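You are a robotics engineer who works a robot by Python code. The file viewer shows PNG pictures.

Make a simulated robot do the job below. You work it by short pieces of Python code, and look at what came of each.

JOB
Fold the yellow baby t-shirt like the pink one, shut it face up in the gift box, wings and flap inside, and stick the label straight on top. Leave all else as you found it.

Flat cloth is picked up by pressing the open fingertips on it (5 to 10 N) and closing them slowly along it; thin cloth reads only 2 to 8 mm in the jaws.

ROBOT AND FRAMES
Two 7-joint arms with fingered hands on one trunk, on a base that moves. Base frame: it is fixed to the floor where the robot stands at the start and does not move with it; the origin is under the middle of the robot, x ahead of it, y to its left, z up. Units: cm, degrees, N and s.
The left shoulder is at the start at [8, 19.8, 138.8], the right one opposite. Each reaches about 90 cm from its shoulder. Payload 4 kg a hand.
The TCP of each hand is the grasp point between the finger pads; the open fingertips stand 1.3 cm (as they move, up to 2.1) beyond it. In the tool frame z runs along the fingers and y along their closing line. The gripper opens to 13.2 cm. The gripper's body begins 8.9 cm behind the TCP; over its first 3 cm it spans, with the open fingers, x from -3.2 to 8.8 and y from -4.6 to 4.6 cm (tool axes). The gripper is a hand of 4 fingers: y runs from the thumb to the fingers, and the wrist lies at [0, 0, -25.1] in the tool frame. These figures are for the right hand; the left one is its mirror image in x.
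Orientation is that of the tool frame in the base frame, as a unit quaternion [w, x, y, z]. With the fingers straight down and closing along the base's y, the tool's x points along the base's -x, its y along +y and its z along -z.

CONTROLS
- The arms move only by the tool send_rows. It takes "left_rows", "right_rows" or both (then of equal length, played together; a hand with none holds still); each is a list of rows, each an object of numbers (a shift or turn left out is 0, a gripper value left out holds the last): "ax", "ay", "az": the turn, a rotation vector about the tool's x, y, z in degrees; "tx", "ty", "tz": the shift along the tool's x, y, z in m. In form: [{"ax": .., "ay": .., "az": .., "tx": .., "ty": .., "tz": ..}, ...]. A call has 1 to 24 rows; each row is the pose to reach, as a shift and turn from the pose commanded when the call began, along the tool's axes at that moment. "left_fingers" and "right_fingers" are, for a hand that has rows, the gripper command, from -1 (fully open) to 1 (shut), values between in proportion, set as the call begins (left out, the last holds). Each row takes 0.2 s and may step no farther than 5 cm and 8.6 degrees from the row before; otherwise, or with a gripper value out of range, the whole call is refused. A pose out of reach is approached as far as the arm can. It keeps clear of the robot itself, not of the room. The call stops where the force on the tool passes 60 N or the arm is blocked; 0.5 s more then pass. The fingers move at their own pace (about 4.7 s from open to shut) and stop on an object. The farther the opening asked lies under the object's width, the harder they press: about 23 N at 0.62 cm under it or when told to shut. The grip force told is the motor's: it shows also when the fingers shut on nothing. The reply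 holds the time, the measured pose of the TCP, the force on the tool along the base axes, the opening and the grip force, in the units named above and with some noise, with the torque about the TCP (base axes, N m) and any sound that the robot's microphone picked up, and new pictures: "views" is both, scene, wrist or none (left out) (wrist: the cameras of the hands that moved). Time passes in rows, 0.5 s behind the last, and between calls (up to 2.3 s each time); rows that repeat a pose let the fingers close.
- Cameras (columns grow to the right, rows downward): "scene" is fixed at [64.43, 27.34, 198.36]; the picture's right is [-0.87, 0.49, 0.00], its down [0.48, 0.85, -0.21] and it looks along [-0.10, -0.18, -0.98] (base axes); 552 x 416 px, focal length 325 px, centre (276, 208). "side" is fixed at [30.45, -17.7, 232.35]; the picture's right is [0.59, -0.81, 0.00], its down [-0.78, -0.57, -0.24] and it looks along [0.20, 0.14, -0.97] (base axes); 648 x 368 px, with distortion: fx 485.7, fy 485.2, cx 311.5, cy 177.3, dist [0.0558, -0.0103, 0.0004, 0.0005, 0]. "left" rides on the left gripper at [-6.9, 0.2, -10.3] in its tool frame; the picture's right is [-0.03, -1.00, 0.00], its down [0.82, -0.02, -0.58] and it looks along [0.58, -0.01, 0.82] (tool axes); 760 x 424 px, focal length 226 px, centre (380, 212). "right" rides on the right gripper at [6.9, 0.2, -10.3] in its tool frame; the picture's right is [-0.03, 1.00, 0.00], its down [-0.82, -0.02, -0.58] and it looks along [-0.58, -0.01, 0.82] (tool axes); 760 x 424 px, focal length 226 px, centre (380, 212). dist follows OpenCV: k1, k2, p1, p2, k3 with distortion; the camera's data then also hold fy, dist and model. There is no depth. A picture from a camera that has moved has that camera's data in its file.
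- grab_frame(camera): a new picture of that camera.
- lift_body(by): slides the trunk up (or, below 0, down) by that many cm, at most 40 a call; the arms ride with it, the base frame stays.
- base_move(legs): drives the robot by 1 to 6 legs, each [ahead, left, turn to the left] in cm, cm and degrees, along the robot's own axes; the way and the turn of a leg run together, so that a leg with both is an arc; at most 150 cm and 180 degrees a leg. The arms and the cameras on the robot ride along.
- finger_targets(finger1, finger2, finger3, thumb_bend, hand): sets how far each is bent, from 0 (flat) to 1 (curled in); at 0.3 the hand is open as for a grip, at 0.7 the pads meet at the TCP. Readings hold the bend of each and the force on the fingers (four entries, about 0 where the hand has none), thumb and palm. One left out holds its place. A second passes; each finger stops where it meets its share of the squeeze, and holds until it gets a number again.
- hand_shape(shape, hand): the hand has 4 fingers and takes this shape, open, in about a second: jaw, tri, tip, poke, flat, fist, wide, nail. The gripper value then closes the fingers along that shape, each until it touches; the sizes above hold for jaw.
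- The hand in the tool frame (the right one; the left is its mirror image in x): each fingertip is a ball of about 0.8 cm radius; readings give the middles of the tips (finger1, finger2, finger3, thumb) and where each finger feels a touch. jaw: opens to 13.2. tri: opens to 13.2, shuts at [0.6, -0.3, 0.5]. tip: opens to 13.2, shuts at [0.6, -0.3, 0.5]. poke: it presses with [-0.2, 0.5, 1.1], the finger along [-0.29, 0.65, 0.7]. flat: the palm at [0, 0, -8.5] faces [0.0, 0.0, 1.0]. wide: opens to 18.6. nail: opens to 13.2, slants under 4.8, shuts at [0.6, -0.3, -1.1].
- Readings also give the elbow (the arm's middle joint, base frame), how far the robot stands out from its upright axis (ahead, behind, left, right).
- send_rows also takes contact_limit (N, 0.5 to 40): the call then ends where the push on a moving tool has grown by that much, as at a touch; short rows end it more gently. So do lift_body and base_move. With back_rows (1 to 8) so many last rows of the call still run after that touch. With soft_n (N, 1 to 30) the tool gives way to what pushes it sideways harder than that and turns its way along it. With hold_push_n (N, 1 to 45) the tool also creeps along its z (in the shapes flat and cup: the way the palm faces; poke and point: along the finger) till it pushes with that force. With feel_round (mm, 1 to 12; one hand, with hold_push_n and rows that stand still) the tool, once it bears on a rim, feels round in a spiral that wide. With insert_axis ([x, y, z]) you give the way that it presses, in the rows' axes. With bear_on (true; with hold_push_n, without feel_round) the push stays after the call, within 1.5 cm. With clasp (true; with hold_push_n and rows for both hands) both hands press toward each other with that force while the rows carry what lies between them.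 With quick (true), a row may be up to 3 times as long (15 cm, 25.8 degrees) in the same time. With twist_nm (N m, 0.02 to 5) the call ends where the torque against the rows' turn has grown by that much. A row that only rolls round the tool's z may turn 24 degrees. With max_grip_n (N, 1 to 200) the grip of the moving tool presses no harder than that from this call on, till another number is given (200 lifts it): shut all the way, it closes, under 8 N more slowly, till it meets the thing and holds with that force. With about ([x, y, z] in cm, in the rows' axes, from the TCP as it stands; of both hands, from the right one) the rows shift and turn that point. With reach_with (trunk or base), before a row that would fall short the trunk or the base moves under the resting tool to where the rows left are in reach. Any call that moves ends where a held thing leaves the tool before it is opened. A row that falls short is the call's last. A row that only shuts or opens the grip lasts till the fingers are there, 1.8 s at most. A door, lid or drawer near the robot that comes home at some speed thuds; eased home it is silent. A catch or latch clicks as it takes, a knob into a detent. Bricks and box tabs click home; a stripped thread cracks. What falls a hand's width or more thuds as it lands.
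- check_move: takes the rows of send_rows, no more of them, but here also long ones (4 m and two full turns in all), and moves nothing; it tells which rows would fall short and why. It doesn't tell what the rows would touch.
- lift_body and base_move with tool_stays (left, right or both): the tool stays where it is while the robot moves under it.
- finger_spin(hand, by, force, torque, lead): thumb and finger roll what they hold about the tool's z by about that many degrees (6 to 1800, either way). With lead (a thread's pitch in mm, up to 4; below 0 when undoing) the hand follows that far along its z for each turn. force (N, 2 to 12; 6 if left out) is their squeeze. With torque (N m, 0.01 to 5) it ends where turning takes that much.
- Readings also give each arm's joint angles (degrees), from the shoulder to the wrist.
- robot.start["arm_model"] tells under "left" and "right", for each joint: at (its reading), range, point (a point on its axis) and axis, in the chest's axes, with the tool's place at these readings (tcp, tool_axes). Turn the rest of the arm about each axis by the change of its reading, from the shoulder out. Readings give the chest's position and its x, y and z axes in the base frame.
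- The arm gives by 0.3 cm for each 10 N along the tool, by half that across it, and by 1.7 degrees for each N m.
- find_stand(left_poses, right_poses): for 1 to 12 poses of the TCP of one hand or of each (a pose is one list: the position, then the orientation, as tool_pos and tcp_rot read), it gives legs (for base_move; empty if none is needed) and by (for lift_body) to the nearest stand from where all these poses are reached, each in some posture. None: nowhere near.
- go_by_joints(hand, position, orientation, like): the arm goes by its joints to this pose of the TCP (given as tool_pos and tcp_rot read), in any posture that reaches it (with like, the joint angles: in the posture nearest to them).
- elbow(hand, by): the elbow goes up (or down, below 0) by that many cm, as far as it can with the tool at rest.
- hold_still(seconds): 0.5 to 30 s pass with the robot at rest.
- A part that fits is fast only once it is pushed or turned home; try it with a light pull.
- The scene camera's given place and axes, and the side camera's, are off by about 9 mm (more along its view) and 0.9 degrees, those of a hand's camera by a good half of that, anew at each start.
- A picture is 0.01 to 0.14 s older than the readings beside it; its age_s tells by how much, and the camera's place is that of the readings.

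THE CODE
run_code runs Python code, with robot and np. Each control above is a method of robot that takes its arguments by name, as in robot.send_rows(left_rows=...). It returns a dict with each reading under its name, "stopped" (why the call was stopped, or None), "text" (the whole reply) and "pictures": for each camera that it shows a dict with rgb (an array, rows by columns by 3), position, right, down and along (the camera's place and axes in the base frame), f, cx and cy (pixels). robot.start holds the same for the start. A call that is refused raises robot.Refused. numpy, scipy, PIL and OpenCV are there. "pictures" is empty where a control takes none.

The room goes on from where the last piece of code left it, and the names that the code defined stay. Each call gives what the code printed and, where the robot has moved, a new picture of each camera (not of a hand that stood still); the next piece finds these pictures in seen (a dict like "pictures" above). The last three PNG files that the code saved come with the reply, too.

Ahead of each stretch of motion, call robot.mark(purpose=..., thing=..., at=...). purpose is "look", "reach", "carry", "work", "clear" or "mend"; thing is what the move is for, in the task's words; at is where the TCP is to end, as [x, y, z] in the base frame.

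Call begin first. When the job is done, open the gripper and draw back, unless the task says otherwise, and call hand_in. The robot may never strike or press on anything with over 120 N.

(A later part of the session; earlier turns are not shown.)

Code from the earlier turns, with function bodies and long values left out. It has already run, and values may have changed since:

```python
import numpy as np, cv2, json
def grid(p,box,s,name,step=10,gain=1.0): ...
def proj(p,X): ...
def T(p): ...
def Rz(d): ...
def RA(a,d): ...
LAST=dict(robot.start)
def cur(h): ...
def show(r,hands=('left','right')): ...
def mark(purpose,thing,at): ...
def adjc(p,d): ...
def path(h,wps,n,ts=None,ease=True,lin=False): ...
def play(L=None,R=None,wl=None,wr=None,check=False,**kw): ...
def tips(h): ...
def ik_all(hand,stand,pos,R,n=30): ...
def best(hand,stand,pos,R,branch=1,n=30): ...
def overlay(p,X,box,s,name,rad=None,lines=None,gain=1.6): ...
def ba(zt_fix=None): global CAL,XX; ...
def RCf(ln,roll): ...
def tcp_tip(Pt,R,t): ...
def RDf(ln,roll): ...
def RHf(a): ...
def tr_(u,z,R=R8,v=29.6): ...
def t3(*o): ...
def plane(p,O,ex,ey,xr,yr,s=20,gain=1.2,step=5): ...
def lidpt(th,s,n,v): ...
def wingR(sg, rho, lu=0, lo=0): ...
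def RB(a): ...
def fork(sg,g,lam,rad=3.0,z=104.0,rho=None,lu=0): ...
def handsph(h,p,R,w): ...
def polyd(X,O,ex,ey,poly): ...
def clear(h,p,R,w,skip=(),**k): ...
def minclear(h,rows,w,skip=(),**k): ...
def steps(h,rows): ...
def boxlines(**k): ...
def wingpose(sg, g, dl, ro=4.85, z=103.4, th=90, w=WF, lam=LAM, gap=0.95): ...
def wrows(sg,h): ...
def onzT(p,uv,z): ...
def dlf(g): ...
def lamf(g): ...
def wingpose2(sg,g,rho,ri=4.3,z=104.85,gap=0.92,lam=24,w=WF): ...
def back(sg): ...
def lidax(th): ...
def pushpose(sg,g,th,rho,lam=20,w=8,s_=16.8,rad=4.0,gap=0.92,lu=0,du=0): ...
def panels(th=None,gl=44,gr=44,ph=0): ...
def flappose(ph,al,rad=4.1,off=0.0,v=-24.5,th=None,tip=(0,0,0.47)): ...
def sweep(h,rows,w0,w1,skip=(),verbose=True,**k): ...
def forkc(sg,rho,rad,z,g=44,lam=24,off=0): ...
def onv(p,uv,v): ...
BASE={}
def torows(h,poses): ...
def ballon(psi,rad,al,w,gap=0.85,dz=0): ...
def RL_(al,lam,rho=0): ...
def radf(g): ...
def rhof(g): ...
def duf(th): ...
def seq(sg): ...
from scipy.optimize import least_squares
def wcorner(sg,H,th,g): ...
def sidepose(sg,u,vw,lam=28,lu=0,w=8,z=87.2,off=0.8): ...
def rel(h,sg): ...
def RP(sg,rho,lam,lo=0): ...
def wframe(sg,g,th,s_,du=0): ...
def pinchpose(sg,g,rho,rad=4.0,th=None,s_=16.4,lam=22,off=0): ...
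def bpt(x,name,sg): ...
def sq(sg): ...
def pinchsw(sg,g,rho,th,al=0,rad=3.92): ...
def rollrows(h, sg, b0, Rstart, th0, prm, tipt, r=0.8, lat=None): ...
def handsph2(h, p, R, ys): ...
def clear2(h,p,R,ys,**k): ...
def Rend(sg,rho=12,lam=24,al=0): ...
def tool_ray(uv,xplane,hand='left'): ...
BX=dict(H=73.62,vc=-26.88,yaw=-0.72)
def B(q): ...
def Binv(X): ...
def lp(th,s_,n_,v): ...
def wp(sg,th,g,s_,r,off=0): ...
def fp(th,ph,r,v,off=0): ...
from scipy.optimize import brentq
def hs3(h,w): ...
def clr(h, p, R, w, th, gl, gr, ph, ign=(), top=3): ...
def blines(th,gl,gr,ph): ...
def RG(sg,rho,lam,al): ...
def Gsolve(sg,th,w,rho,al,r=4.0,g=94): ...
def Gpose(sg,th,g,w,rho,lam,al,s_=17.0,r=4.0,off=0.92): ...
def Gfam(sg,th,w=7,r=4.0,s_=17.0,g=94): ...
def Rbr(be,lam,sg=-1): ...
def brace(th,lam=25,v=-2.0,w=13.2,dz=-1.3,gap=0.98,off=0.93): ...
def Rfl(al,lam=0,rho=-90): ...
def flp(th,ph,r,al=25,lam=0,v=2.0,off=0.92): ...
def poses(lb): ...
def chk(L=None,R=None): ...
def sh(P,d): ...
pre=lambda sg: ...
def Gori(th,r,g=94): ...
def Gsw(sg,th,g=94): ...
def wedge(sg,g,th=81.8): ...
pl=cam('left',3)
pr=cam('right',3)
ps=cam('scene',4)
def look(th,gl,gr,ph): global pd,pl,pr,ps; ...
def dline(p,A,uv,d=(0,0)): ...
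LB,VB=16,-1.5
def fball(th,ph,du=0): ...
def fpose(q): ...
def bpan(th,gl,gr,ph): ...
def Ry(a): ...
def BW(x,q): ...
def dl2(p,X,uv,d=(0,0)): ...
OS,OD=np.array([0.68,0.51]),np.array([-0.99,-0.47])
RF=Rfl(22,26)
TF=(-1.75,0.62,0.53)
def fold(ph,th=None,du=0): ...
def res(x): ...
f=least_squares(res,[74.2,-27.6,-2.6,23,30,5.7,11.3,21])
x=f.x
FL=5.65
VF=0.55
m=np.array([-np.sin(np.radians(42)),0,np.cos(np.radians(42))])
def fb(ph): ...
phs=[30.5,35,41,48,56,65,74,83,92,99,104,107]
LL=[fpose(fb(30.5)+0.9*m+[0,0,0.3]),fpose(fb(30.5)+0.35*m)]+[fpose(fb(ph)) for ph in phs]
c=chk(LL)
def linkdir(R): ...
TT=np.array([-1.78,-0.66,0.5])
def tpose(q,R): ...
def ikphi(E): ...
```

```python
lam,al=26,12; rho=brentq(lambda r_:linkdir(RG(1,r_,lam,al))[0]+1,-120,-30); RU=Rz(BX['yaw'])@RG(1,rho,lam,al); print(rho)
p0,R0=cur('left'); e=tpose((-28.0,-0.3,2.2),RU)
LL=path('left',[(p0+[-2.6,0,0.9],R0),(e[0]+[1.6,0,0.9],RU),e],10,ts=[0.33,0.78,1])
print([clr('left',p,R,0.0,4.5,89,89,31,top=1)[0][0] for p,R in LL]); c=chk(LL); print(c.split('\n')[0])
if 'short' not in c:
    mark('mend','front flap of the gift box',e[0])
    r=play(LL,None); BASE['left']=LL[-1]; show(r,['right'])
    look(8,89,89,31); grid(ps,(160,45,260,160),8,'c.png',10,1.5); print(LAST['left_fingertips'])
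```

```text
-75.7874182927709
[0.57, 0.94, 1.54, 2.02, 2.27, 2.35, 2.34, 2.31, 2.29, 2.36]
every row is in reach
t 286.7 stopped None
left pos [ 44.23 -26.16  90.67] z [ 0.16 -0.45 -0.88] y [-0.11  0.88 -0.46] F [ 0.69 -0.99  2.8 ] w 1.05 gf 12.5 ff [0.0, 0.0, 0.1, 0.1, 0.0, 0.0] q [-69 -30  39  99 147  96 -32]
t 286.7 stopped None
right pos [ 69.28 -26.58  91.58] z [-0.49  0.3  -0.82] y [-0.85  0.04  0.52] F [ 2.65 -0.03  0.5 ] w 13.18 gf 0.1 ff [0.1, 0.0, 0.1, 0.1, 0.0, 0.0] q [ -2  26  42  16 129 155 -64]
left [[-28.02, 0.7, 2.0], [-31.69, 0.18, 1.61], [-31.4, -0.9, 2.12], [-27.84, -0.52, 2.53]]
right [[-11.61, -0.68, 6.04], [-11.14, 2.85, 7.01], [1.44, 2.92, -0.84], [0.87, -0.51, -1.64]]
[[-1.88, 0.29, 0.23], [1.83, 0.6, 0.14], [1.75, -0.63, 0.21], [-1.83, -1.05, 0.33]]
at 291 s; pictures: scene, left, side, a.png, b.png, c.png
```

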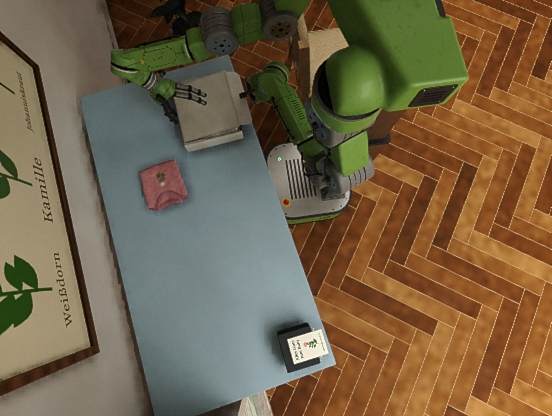

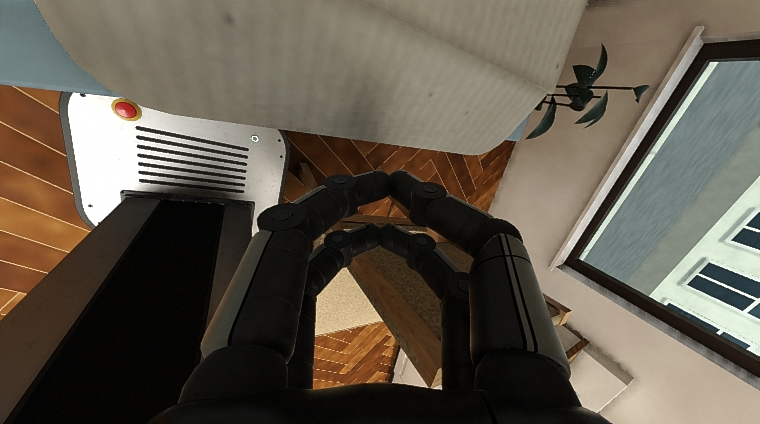

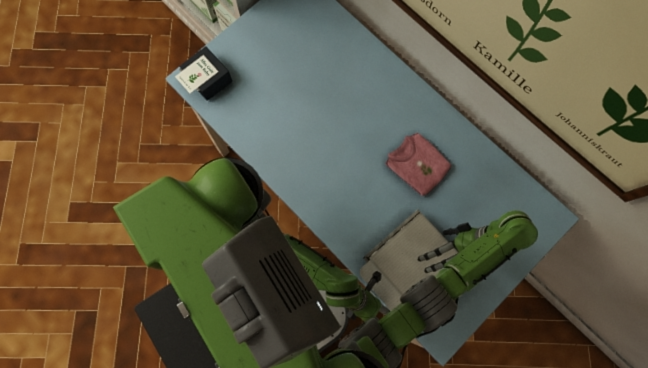

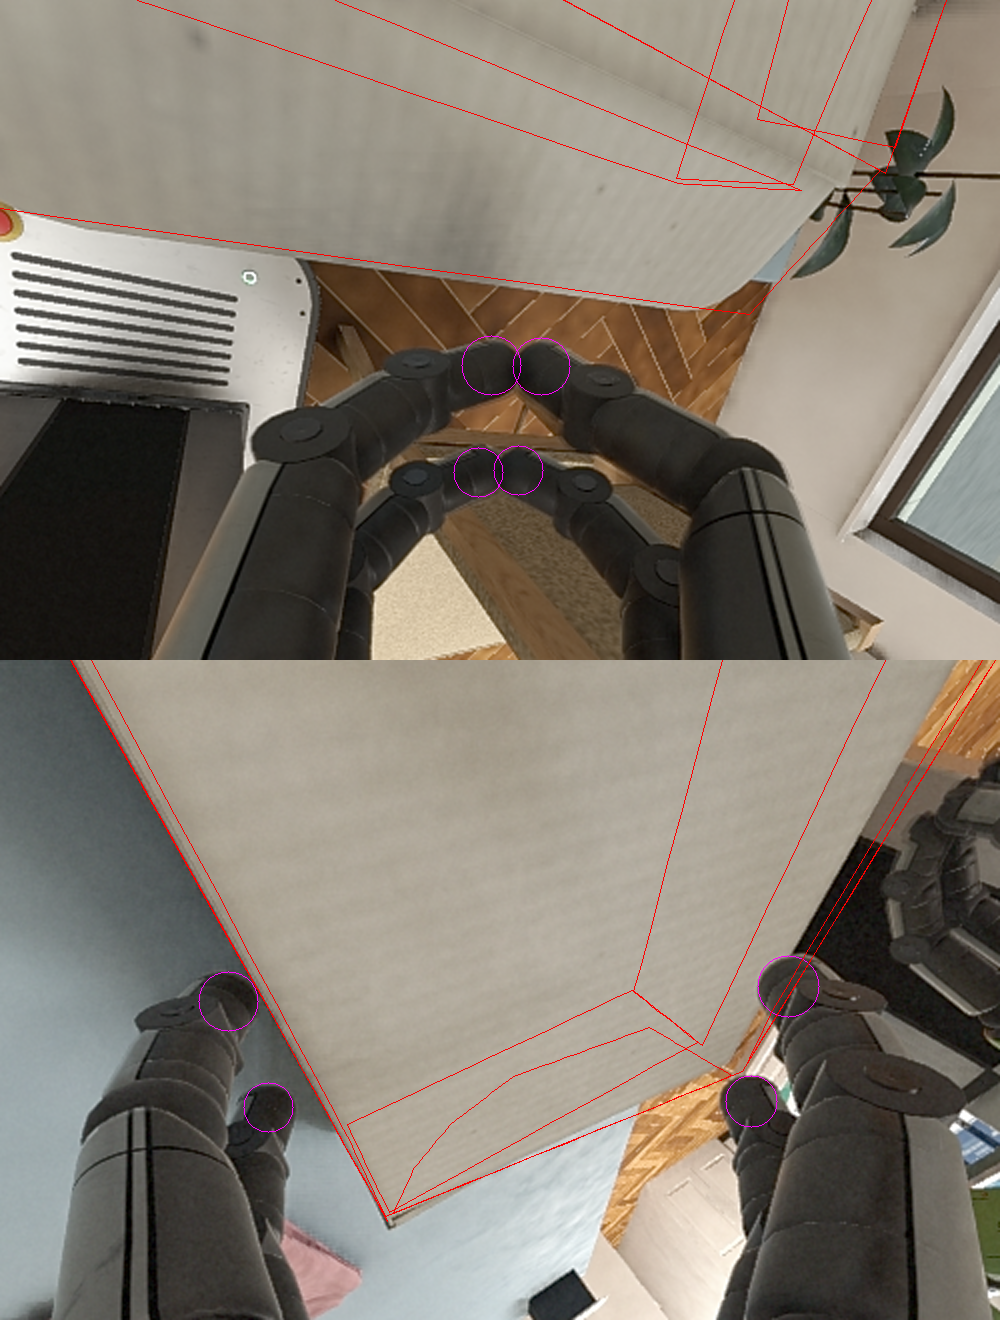

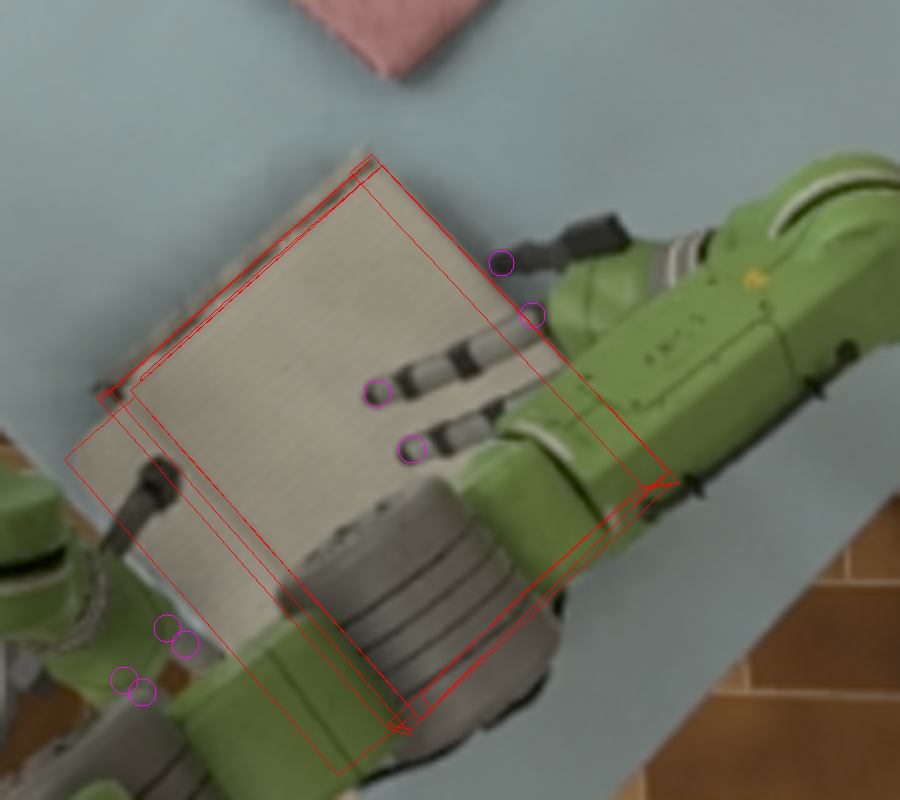

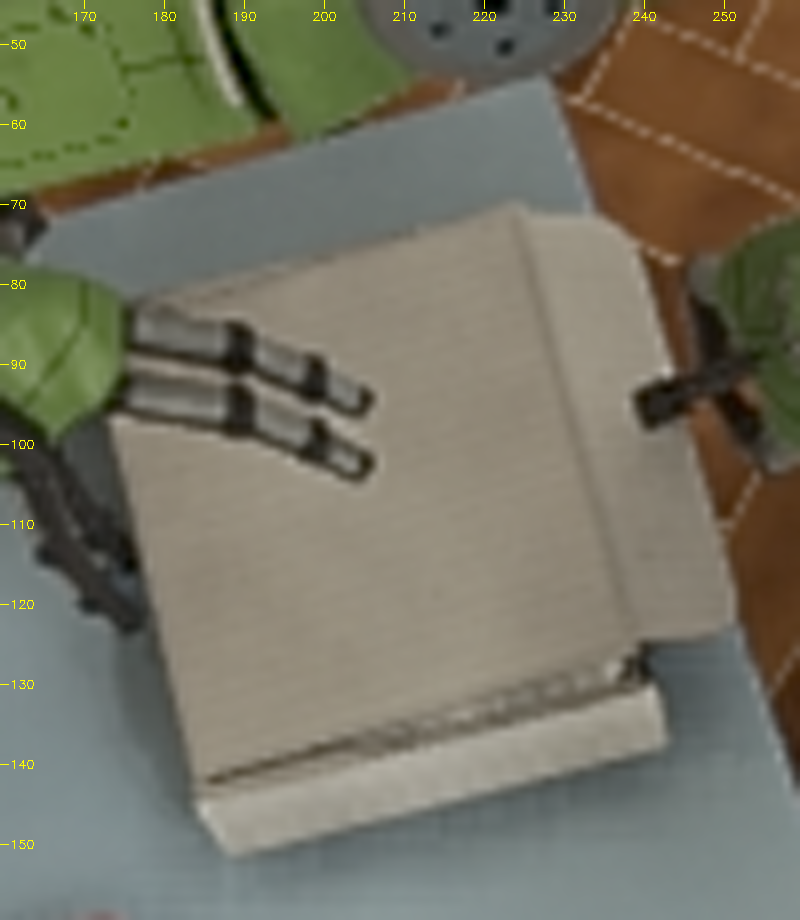

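```python
g=robot.grab_frame(camera='left'); print({k:g[k] for k in g if k.startswith('left') and ('tips' in k or 'grip' in k or 'bend' in k)})
grid(pl,(20,0,600,180),2,'a.png',20,1.5); grid(pr,(150,0,760,300),2,'c.png',20,1.5)
```

```text
{}
at 293 s; pictures: a.png, c.png
```

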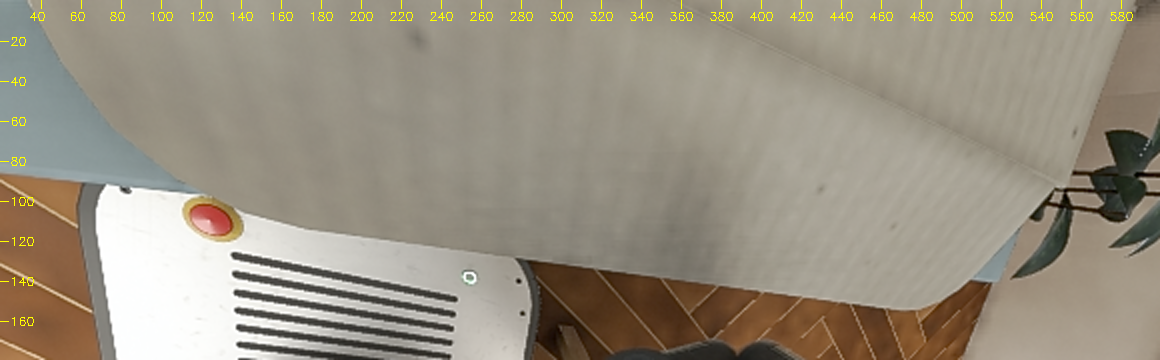

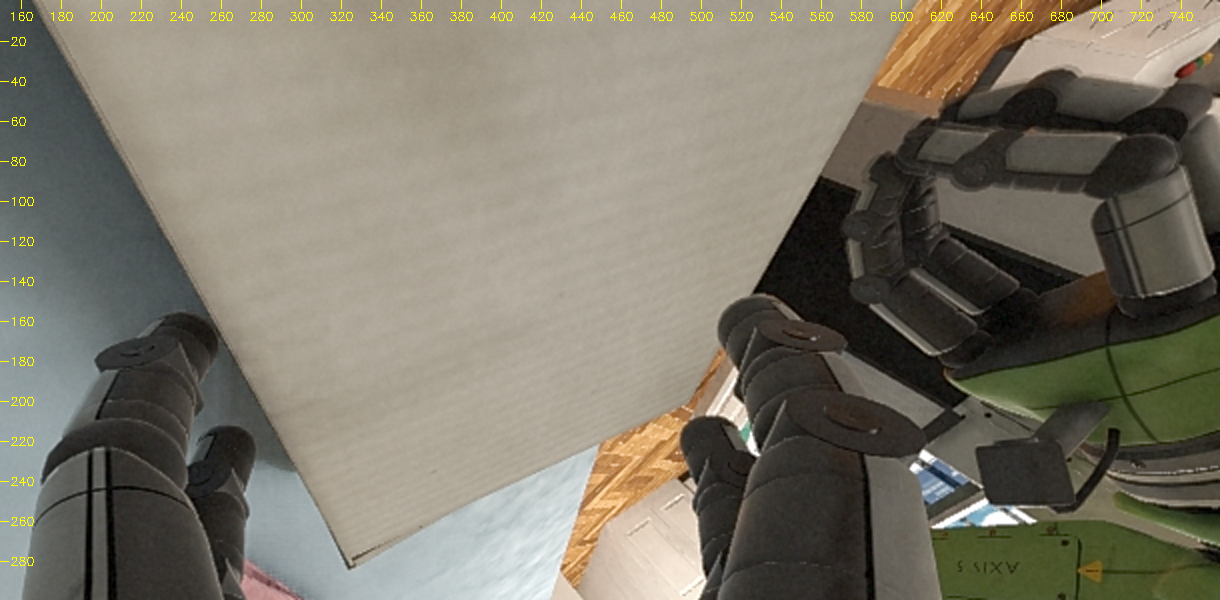

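```python
def res(x):
    th,ph,Lf,hw,Ll=x[3:8]; X=[x[0],x[1],x[2],0]; o=[]; s,n=lidax(th); F=np.radians(ph); d=np.cos(F)*s+np.sin(F)*n; no=np.sin(F)*s-np.cos(F)*n; ev=np.array([0,1.,0])
    C=Ll*s; Cf=C+0.12*no+0.1*d; E=C+Lf*d+0.12*no
    o+=list(proj(pl,BW(X,Cf-hw*ev))[0]-0.5-(547,94))
    o+=[dl2(pl,BW(X,[Cf+hw*ev,E+hw*ev]),(40,9))*0.5]
    o+=[dl2(pl,BW(X,[E+4*ev,E-4*ev]),uv) for uv in((200,117.5),(450,151))]
    o+=[0.6*dl2(pl,BW(X,[C-0.12*n,C-0.12*n-8*ev]),uv) for uv in((400,21),(500,70))]
    o+=[0.6*dl2(pr,BW(X,[(0.1,-4,0.1),(0.1,8,0.1)]),uv) for uv in((170,0),(250,156),(322,283))]
    o+=[0.6*dl2(pr,BW(X,[C-0.12*n+4*ev,C-0.12*n-4*ev]),uv) for uv in((602,0),(527,143))]
    o+=list(0.6*(proj(pr,BW(X,C-0.12*n+11.72*ev))[0]-0.5-(494,198)))
    for q,uv in(((0.15,12.78,0),(183.8,144.5)),((-21.5,12.78,0),(241.3,129.7)),(C+11.72*ev,(238.5,124.5)),(C-11.72*ev,(224,70))): o+=list(proj(ps,BW(X,q))[0]-0.5+OS-uv)
    o+=[dl2(ps,BW(X,[E+4*ev,E-4*ev]),uv,OS) for uv in((250,116),(241,82))]
    o+=[(hw-11.2)*10,(Ll-21.05)*10,(Lf-5.65)*10]
    return np.array(o)
f=least_squares(res,[74.0,-27.8,-2.9,5,30,5.65,11.2,21]); print(f.x,f.fun.round(1))
x=f.x; E0=Binv(T(BW([x[0],x[1],x[2],0],fp(x[3],x[4],x[5],0)+(x[7]-21)*lidax(x[3])[0]))); print('edge',E0)
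```

```text
[ 73.92 -28.03  -3.33   4.44  27.47   5.61  11.33  21.09] [-0.7 -0.2  0.3  0.8 -1.4  0.3  0.9 -1.3  1.9  0.8 -1.6  1.1  0.1 -0.2  0.3 -0.4  0.6 -0.   0.9  0.9  0.5 -0.3 -1.3 -0.9  1.3  0.4 -0.4]
edge [-26.28  -0.04  -0.56]
at 293 s; pictures: none, as the robot has not moved
```

```python
BX.update(H=73.95,vc=-28.0,yaw=-3.2); FL=5.62; RU=Rz(BX['yaw'])@RG(1,rho,lam,al)
E0=Binv(T(BW([x[0],x[1],x[2],0],fp(x[3],x[4],x[5],0)+(x[7]-21)*lidax(x[3])[0]))); print(E0)
TT=np.array([-1.8,-0.68,0.48]); VT=-0.3
z0=E0[2]-1.1
Q=[(-27.95,1.5),(-27.9,0.3),(-27.8,-0.9),(-27.6,z0+0.05),(-27.2,z0),(-26.9,z0+0.03),(-26.6,z0+0.18),(-26.25,z0+0.45),(-25.85,z0+0.8),(-25.4,z0+1.2),(-24.9,z0+1.6)]
LL=[tpose((u,VT,z),RU) for u,z in Q]
print([tuple(np.round(ikphi(np.array([u+0.88-0.25,0,z+1.1])))) for u,z in Q[6:]])
b0=brace(24.3,LB,-0.3,gap=0.98,dz=-0.4); BASE.pop('right',None)
RR=path('right',[b0],4)+[b0]+[sh(b0,(0,0,-d)) for d in(0.02,0.08,0.15,0.22,0.28,0.33)]
print(cur('right')[0],b0[0],steps('left',LL),[clr('left',p,R,0.0,4.4,89,89,27.5,top=1)[0][0] for p,R in LL[:6]])
c=chk(LL,RR); print(c.split('\n')[0])
if 'short' not in c:
    mark('work','front flap of the gift box',LL[-1][0])
    r=play(LL,RR,wl=0,max_grip_n=200,contact_limit=18); print(LAST['left_touch'],LAST['right_touch'],LAST['left_fingertips'])
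    if r['stopped'] is None: BASE['left']=LL[-1]; BASE['right']=RR[-1]
    else: BASE.clear()
    look(13.5,89,89,60); grid(ps,(160,45,260,160),8,'c.png',10,1.5)
```

```text
[-26.21   0.03  -0.56]
[(np.float64(6.0), np.float64(32.0)), (np.float64(8.0), np.float64(40.0)), (np.float64(10.0), np.float64(47.0)), (np.float64(12.0), np.float64(54.0)), (np.float64(14.0), np.float64(61.0))]
[ 69.28 -26.58  91.58] [ 68.9  -26.42  92.38] (np.float64(1.2), np.float64(0.7)) [1.58, 1.1, 0.77, 0.56, 0.17, -0.13]
every row is in reach
t 298.8 stopped None
left pos [ 47.07 -26.33  88.33] z [ 0.16 -0.45 -0.88] y [-0.11  0.88 -0.46] F [-4.82 -2.59  2.5 ] w 1.32 gf 8.8 ff [0.0, 0.0, 0.0, 0.0, 0.1, 0.1] q [-63 -28  36  95 152  90 -35]
right pos [ 69.08 -26.41  92.2 ] z [-0.43  0.3  -0.85] y [-0.89  0.04  0.46] F [ 6.67 -0.93  1.7 ] w 13.12 gf 0.1 ff [0.0, 0.0, 0.1, 0.1, 5.0, 0.0] q [ -2  18  50  20 130 154 -63]
[None, [1.62, 0.24, 1.08], None, None] [None, None, None, [1.93, -7.18, 0.69]] [[-1.79, 0.21, 0.13], [1.7, 0.48, 0.1], [1.79, -0.47, -0.03], [-1.81, -0.79, 0.07]]
left [[-25.21, 0.69, -0.22], [-28.64, 0.17, -0.64], [-28.61, -0.63, -0.09], [-25.04, -0.15, 0.3]]
right [[-11.95, -0.35, 6.16], [-11.55, 3.18, 7.18], [1.62, 3.2, 0.41], [1.5, -0.22, -0.61]]
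at 303 s; pictures: scene, right, left, side, a.png, b.png, c.png
```

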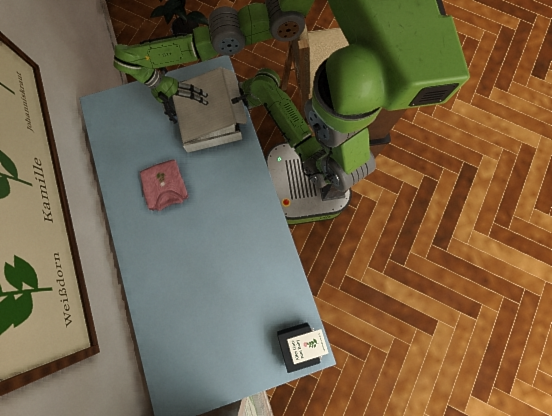

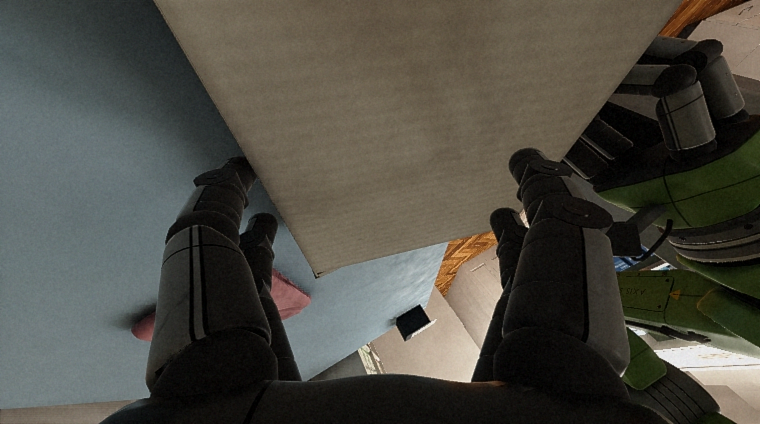

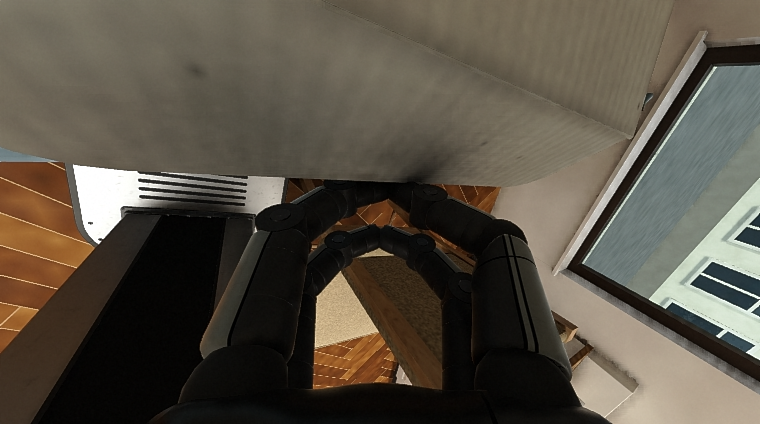

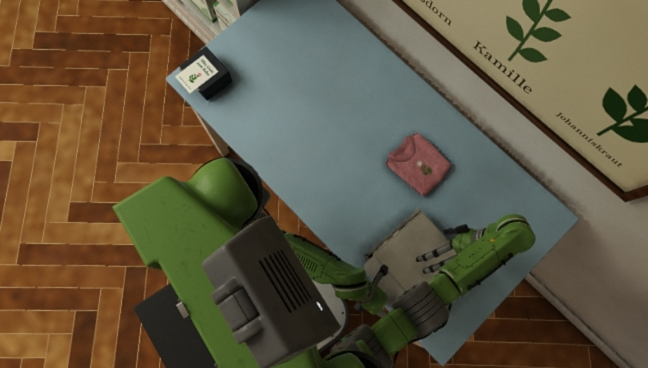

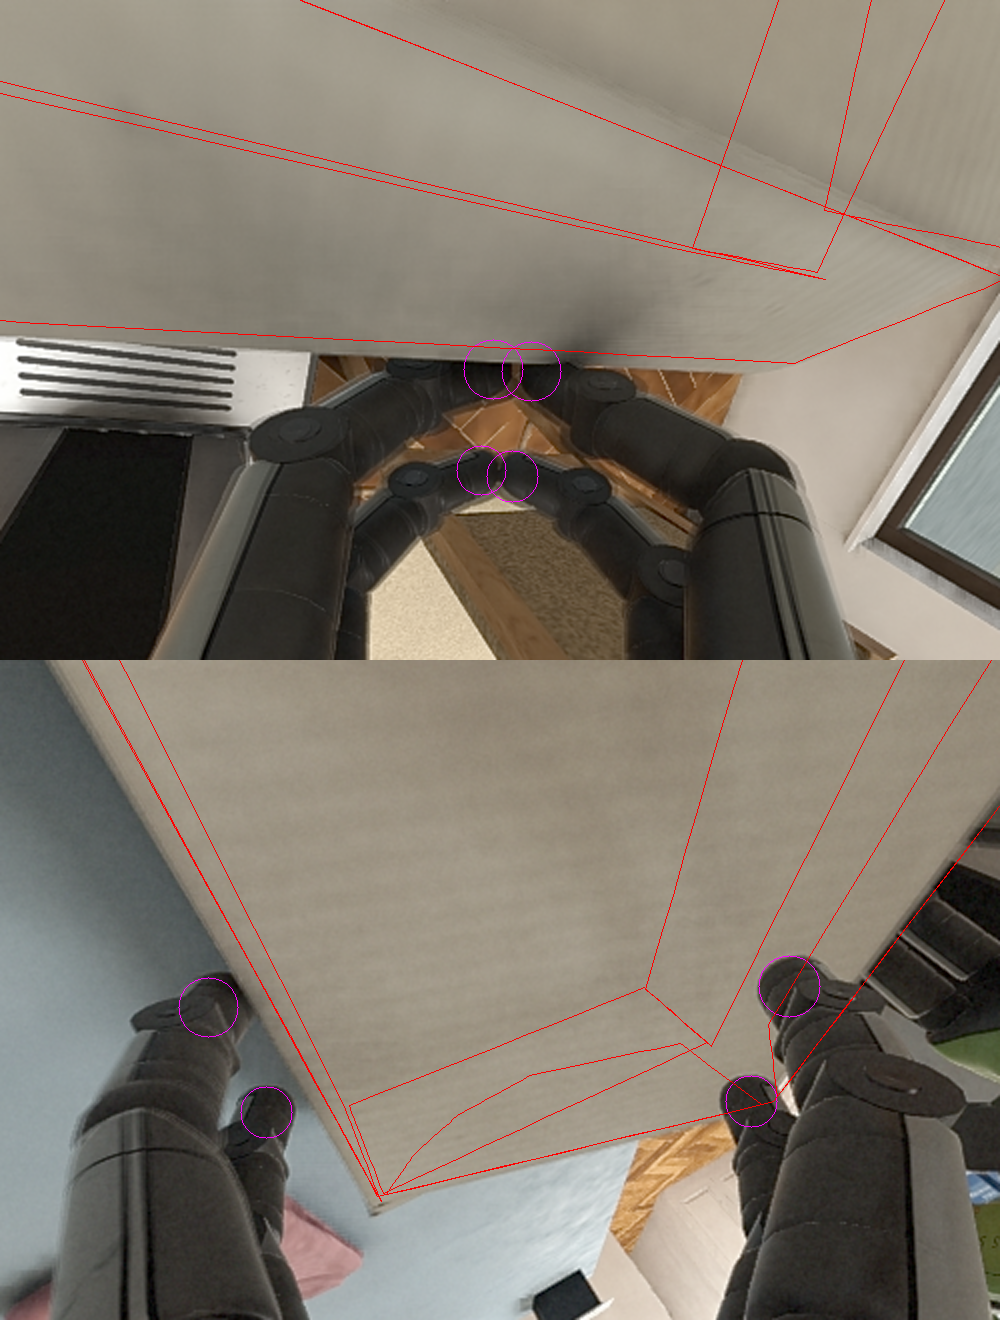

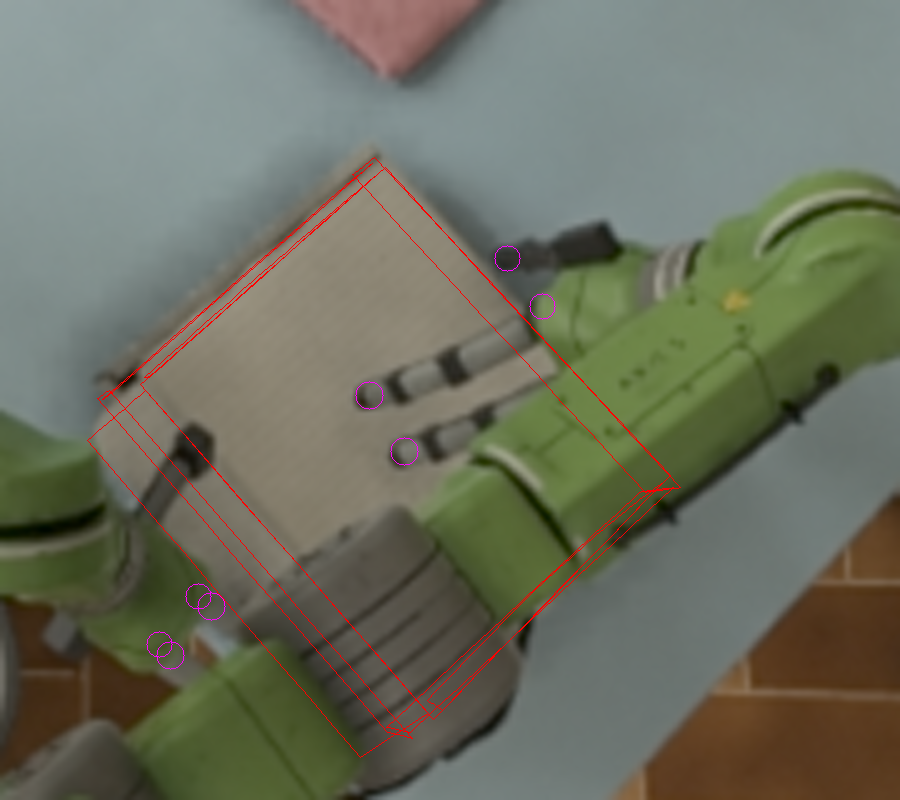

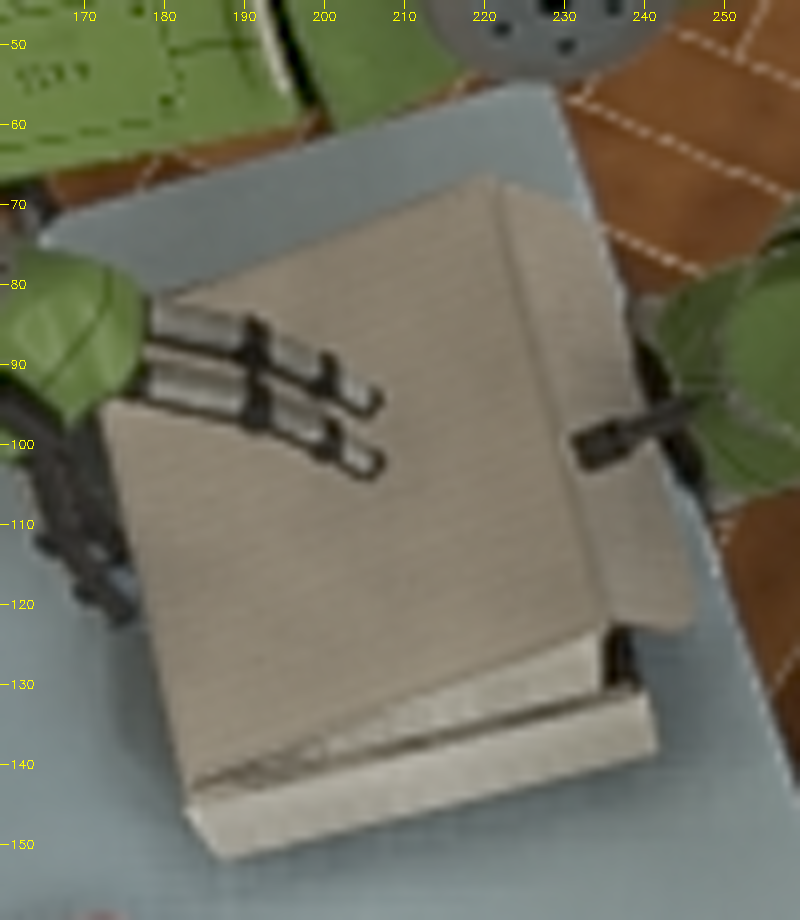

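```python
pl1=seen['left'] ; pl1=adjc(pl1,CAL['left']); pr1=adjc(seen['right'],CAL['right'])
def res(x):
    th,ph=x[4:6]; X=x[:4]; o=[]; s,n=lidax(th); F=np.radians(ph); d=np.cos(F)*s+np.sin(F)*n; no=np.sin(F)*s-np.cos(F)*n; ev=np.array([0,1.,0]); hw=11.3
    C=21.07*s; Cf=C+0.12*no+0.1*d; E=C+5.62*d+0.12*no
    o+=list(0.6*(proj(pl1,BW(X,Cf-hw*ev))[0]-0.5-(627,139)))
    o+=[0.6*dl2(pl1,BW(X,[E+4*ev,E-4*ev]),uv) for uv in((140,170),(480,185))]
    o+=[0.4*dl2(pl1,BW(X,[C-0.12*n,C-0.12*n-8*ev]),uv) for uv in((400,33),(550,101))]
    o+=[0.5*dl2(pr1,BW(X,[(0.1,-4,0.1),(0.1,8,0.1)]),uv) for uv in((154,0),(245,157),(316,277))]
    o+=[0.5*dl2(pr1,BW(X,[C-0.12*n+4*ev,C-0.12*n-4*ev]),uv) for uv in((676,0),(565,155))]
    for q,uv in(((0.15,12.78,0),(182.7,145)),((-21.5,12.78,0),(240.3,130.8)),((0.15,12.78,-6.45),(187.3,152)),((-21.5,12.78,-6.45),(241.7,138.3)),(C+11.72*ev,(235.5,122)),(C-11.72*ev,(221,66.3))): o+=list(proj(ps,BW(X,q))[0]-0.5+OS-uv)
    o+=[dl2(ps,BW(X,[E+4*ev,E-4*ev]),uv,OS) for uv in((245.5,115),(235.5,78))]
    return np.array(o)
f=least_squares(res,[74.4,-28,-4,0,13,55]); print(f.x,f.fun.round(1)); x=f.x
print('edge',Binv(T(BW(x,fp(x[4],x[5],5.62,0)+0.07*lidax(x[4])[0]))))
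```

```text
[ 74.48 -28.06  -3.65  -1.58  14.52  53.69] [-0.7 -0.4  0.1  0.1 -0.   0.5 -0.4  0.2  0.1 -1.4  0.9  0.2 -0.6  0.6  0.2 -0.2 -0.9  0.5 -0.   0.5  0.4  0.2 -1.  -0.7 -0.8]
edge [-24.44   0.16   1.04]
at 303 s; pictures: none, as the robot has not moved
```

```python
Q=[(-24.5,0.3),(-23.9,0.75),(-23.2,1.15),(-22.5,1.38),(-21.8,1.45),(-21.1,1.45),(-20.6,1.45),(-20.3,1.45)]
LL=[tpose((u,VT+0.1,z),RU) for u,z in Q]; bb=BASE['right']; RR=[sh(bb,(0,0,-0.15*(i+1)/8)) for i in range(8)]
c=chk(LL,RR); print(c.split('\n')[0])
if 'short' not in c:
    mark('work','front flap of the gift box',LL[-1][0])
    r=play(LL,RR,contact_limit=14); print(LAST['left_touch'],LAST['right_touch'],LAST['left_fingertips'])
    if r['stopped'] is None: BASE['left']=LL[-1]; BASE['right']=RR[-1]
    else: BASE.clear()
    BX0=dict(BX); BX.update(H=74.6,vc=-28.05,yaw=-3.7)
    look(22,89,89,105); grid(ps,(160,45,260,160),8,'c.png',10,1.5)
```

```text
every row is in reach
t 307.9 stopped None
left pos [ 51.66 -26.57  89.87] z [ 0.16 -0.45 -0.88] y [-0.11  0.88 -0.46] F [-4.67 -2.26  1.8 ] w 1.55 gf 17.8 ff [0.0, 0.1, 0.0, 0.0, 0.5, 0.1] q [-55 -25  38  93 155  93 -44]
right pos [ 69.04 -26.42  92.08] z [-0.43  0.3  -0.85] y [-0.89  0.05  0.46] F [ 5.74 -0.29  3.2 ] w 13.1 gf 0.1 ff [1.2, 0.0, 0.0, 0.1, 3.6, 0.1] q [ -2  18  50  20 130 154 -63]
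[None, None, None, [-2.63, -2.39, -1.36]] [[2.01, 7.48, 1.07], None, None, [1.93, -6.75, 0.91]] [[-1.79, 0.08, 0.01], [1.7, 0.48, 0.1], [1.77, -0.54, 0.11], [-1.85, -0.99, 0.09]]
left [[-21.26, 0.47, 1.49], [-24.69, -0.02, 0.9], [-24.59, -0.93, 1.36], [-21.02, -0.48, 1.92]]
right [[-12.68, -0.37, 6.16], [-12.27, 3.1, 7.05], [0.9, 3.19, 0.27], [0.32, -0.28, -0.79]]
at 312 s; pictures: scene, left, side, a.png, b.png, c.png
```

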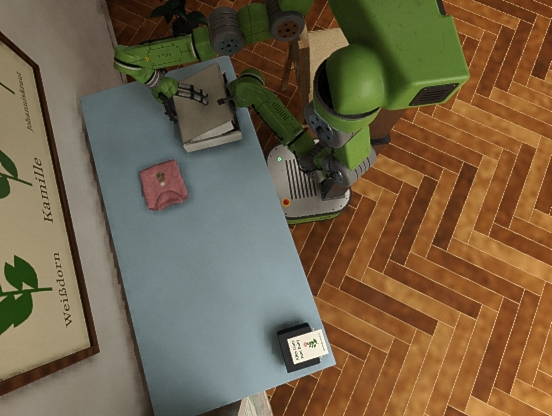

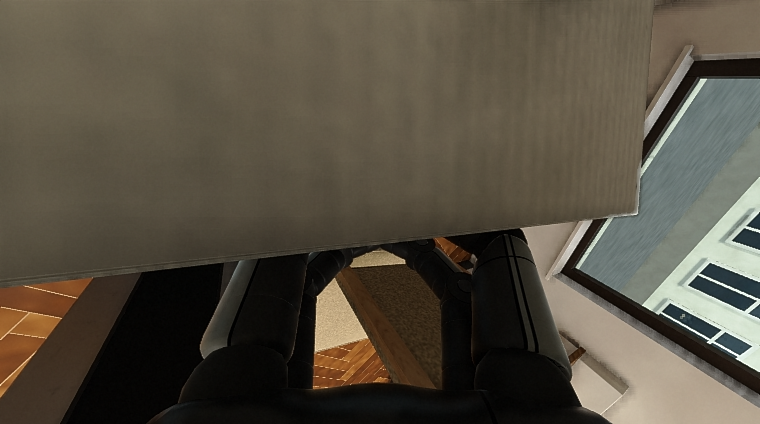

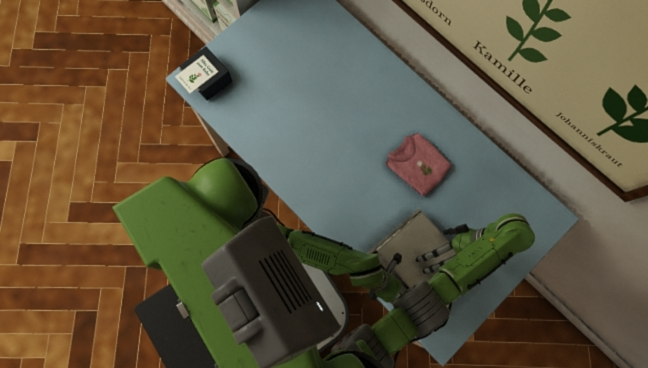

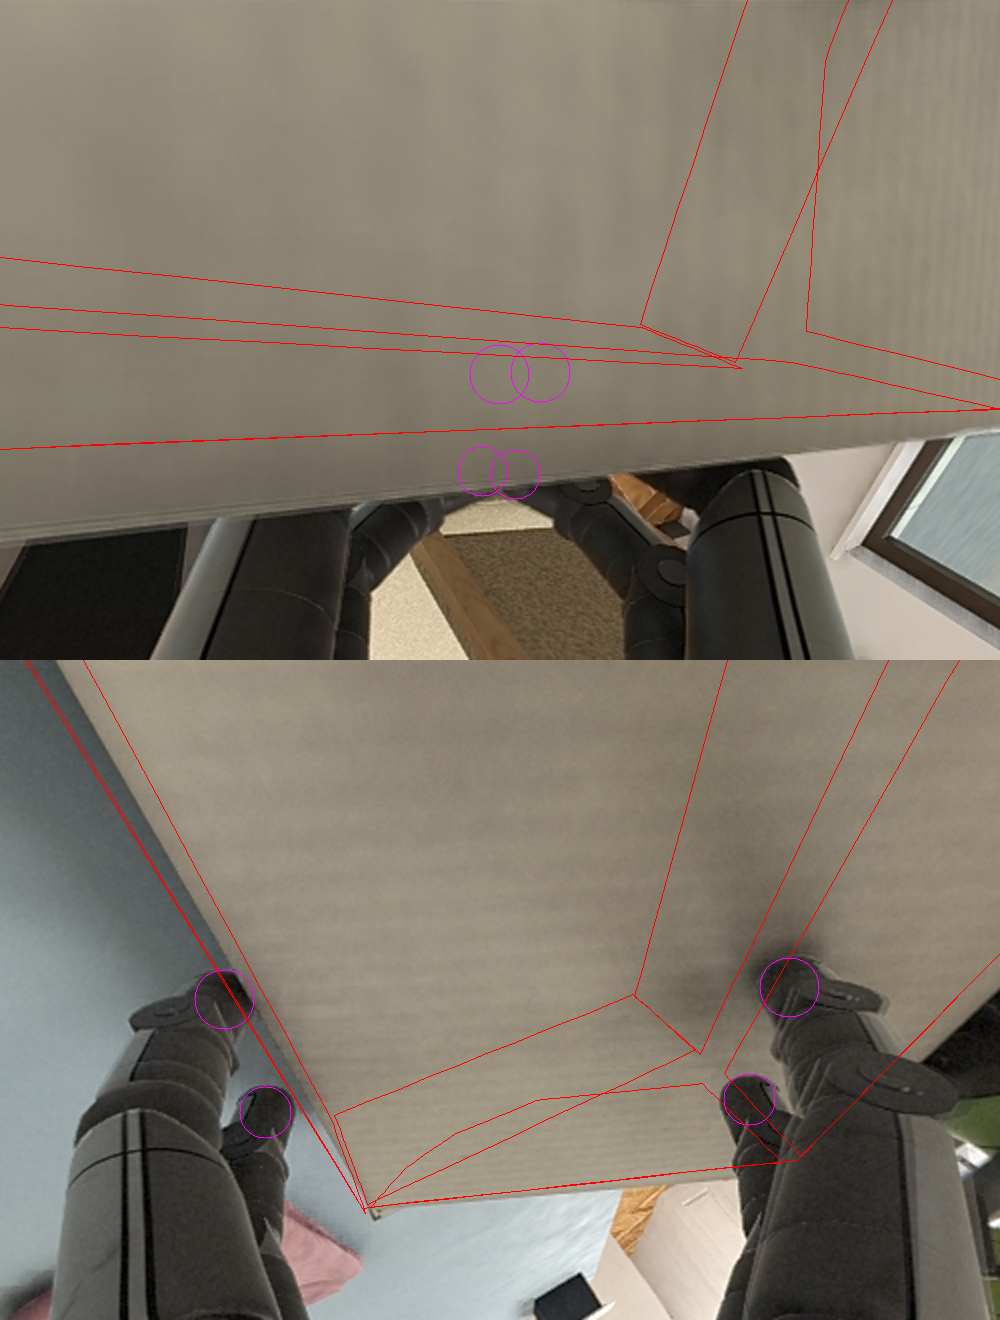

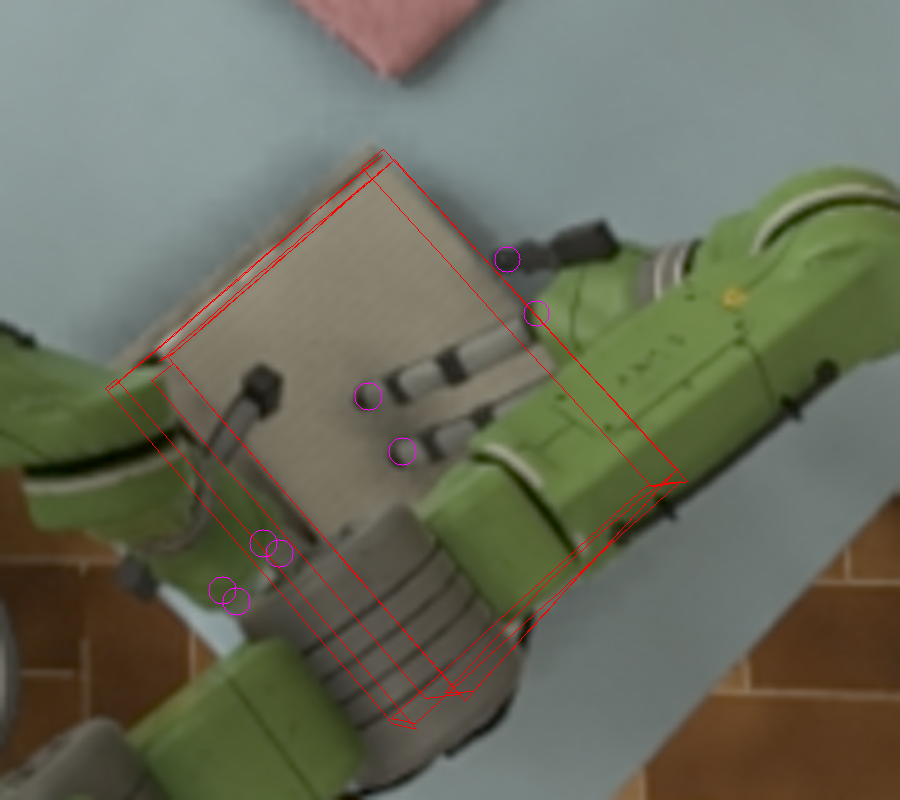

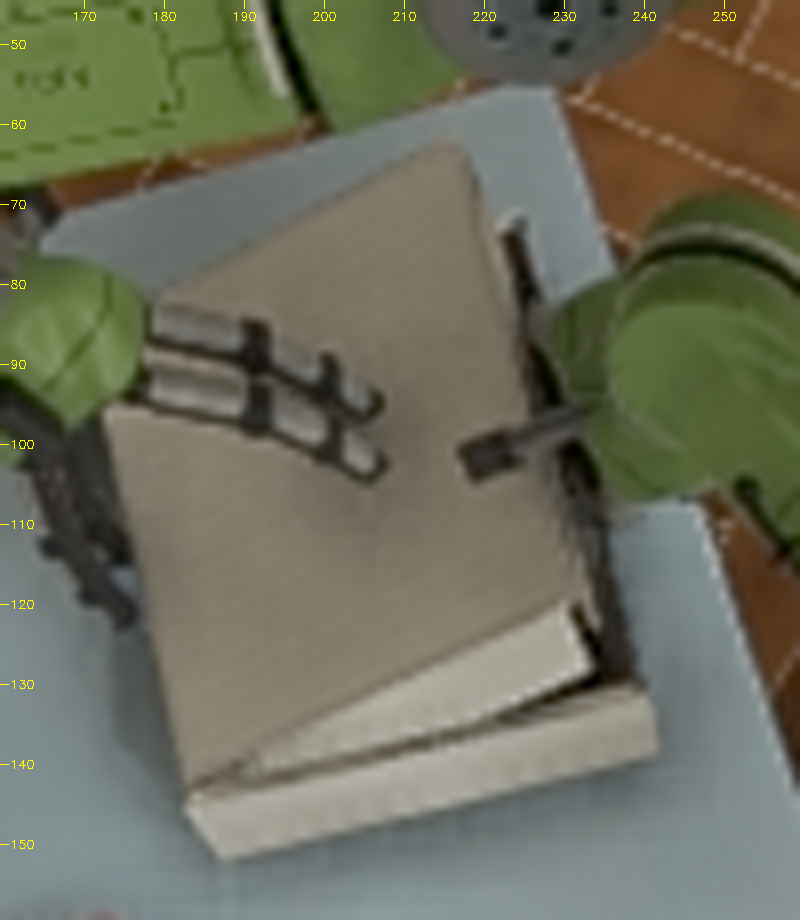

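```python
BX.update(H=74.15,vc=-28.05,yaw=-3.7); vax=Rz(BX['yaw'])@np.array([0,1.,0])
def rotabout(P,c,ax,a): Rr=RA(ax,a); return (c+Rr@(P[0]-c),Rr@P[1])
tR=tips('right'); cT=tR[3]; f1=tR[0]; PR0=BASE['right']
def rang(th): return brentq(lambda a:Binv(cT+RA(vax,a)@(f1-cT))@lidax(th)[1]+0.93,-40,10)
ths=[21.8,20.7,19.3,17.8,16.3,14.8,13.4,12.2,11.0,10.0,9.2,8.8]
RR=[rotabout(PR0,cT,vax,rang(t)) for t in ths]; print([round(rang(t),1) for t in ths])
cL=tips('left')[3]; PL0=BASE['left']; eu=Rz(BX['yaw'])@np.array([1.,0,0])
du=[0,-0.05,-0.15,-0.3,-0.45,-0.62,-0.85,-1.15,-1.7,-2.4,-3.0,-3.4]; dz=[0,-0.05,-0.1,-0.2,-0.25,-0.25,-0.2,-0.1,0.1,0.4,0.7,0.9]; an=[1.5,3.5,5,6,6,6,6,6,6,6,6,6]
LL=[sh(rotabout(PL0,cL,vax,-a),d*eu+[0,0,z]) for d,z,a in zip(du,dz,an)]
print(linkdir(LL[-1][1])[0],linkdir(PL0[1])[0])
tl=np.array(LAST['left_fingertips'])
for t,(p,R) in zip(ths,LL): print(t,Binv(p+tl@R.T)[[0,3]][:,[0,2]].round(2).tolist(),'crease',(21.07*lidax(t)[0])[[0,2]],clr('left',p,R,0.0,t,89,89,90+t-1,(),2))
c=chk(LL,RR); print(c.split('\n')[0])
```

```text
[-1.0, -2.0, -3.3, -4.7, -6.1, -7.5, -8.8, -9.9, -11.1, -12.0, -12.7, -13.1]
-8.122559458346275 -2.1473020898738335
21.8 [[-20.71, 1.5], [-20.48, 1.94]] crease [-19.56   7.82] [(-0.1, 'flap', 'oRd'), (0.12, 'fw', 'oFtip')]
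20.7 [[-20.75, 1.45], [-20.53, 1.9]] crease [-19.71   7.45] [(-0.11, 'flap', 'oRd'), (0.07, 'fw', 'oFtip')]
19.3 [[-20.83, 1.4], [-20.63, 1.85]] crease [-19.89   6.96] [(-0.24, 'flap', 'oRtip'), (-0.01, 'fw', 'oFtip')]
17.8 [[-20.98, 1.29], [-20.78, 1.75]] crease [-20.06   6.44] [(-0.26, 'flap', 'oRtip'), (-0.16, 'fw', 'oFtip')]
16.3 [[-21.13, 1.24], [-20.93, 1.7]] crease [-20.22   5.91] [(-0.27, 'flap', 'oRtip'), (-0.26, 'fw', 'oFtip')]
14.8 [[-21.3, 1.24], [-21.1, 1.7]] crease [-20.37   5.38] [(-0.29, 'fw', 'oFtip'), (-0.23, 'flap', 'oRtip')]
13.4 [[-21.53, 1.29], [-21.33, 1.75]] crease [-20.5    4.88] [(-0.22, 'fw', 'oFtip'), (-0.12, 'flap', 'oRtip')]
12.2 [[-21.83, 1.39], [-21.63, 1.85]] crease [-20.59   4.45] [(-0.0, 'fw', 'oFtip'), (0.09, 'flap', 'oRtip')]
11.0 [[-22.38, 1.59], [-22.18, 2.05]] crease [-20.68   4.02] [(0.5, 'fw', 'oFtip'), (0.57, 'flap', 'oRtip')]
10.0 [[-23.08, 1.89], [-22.88, 2.35]] crease [-20.75   3.66] [(1.21, 'flap', 'oRtip'), (1.23, 'fw', 'oFtip')]
9.2 [[-23.68, 2.19], [-23.48, 2.65]] crease [-20.8    3.37] [(1.77, 'flap', 'oRtip'), (1.88, 'lid', 'oRd')]
8.8 [[-24.08, 2.39], [-23.88, 2.85]] crease [-20.82   3.22] [(2.15, 'flap', 'oRtip'), (2.24, 'lid', 'oRd')]
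every row is in reach
at 315 s; pictures: scene, side
```

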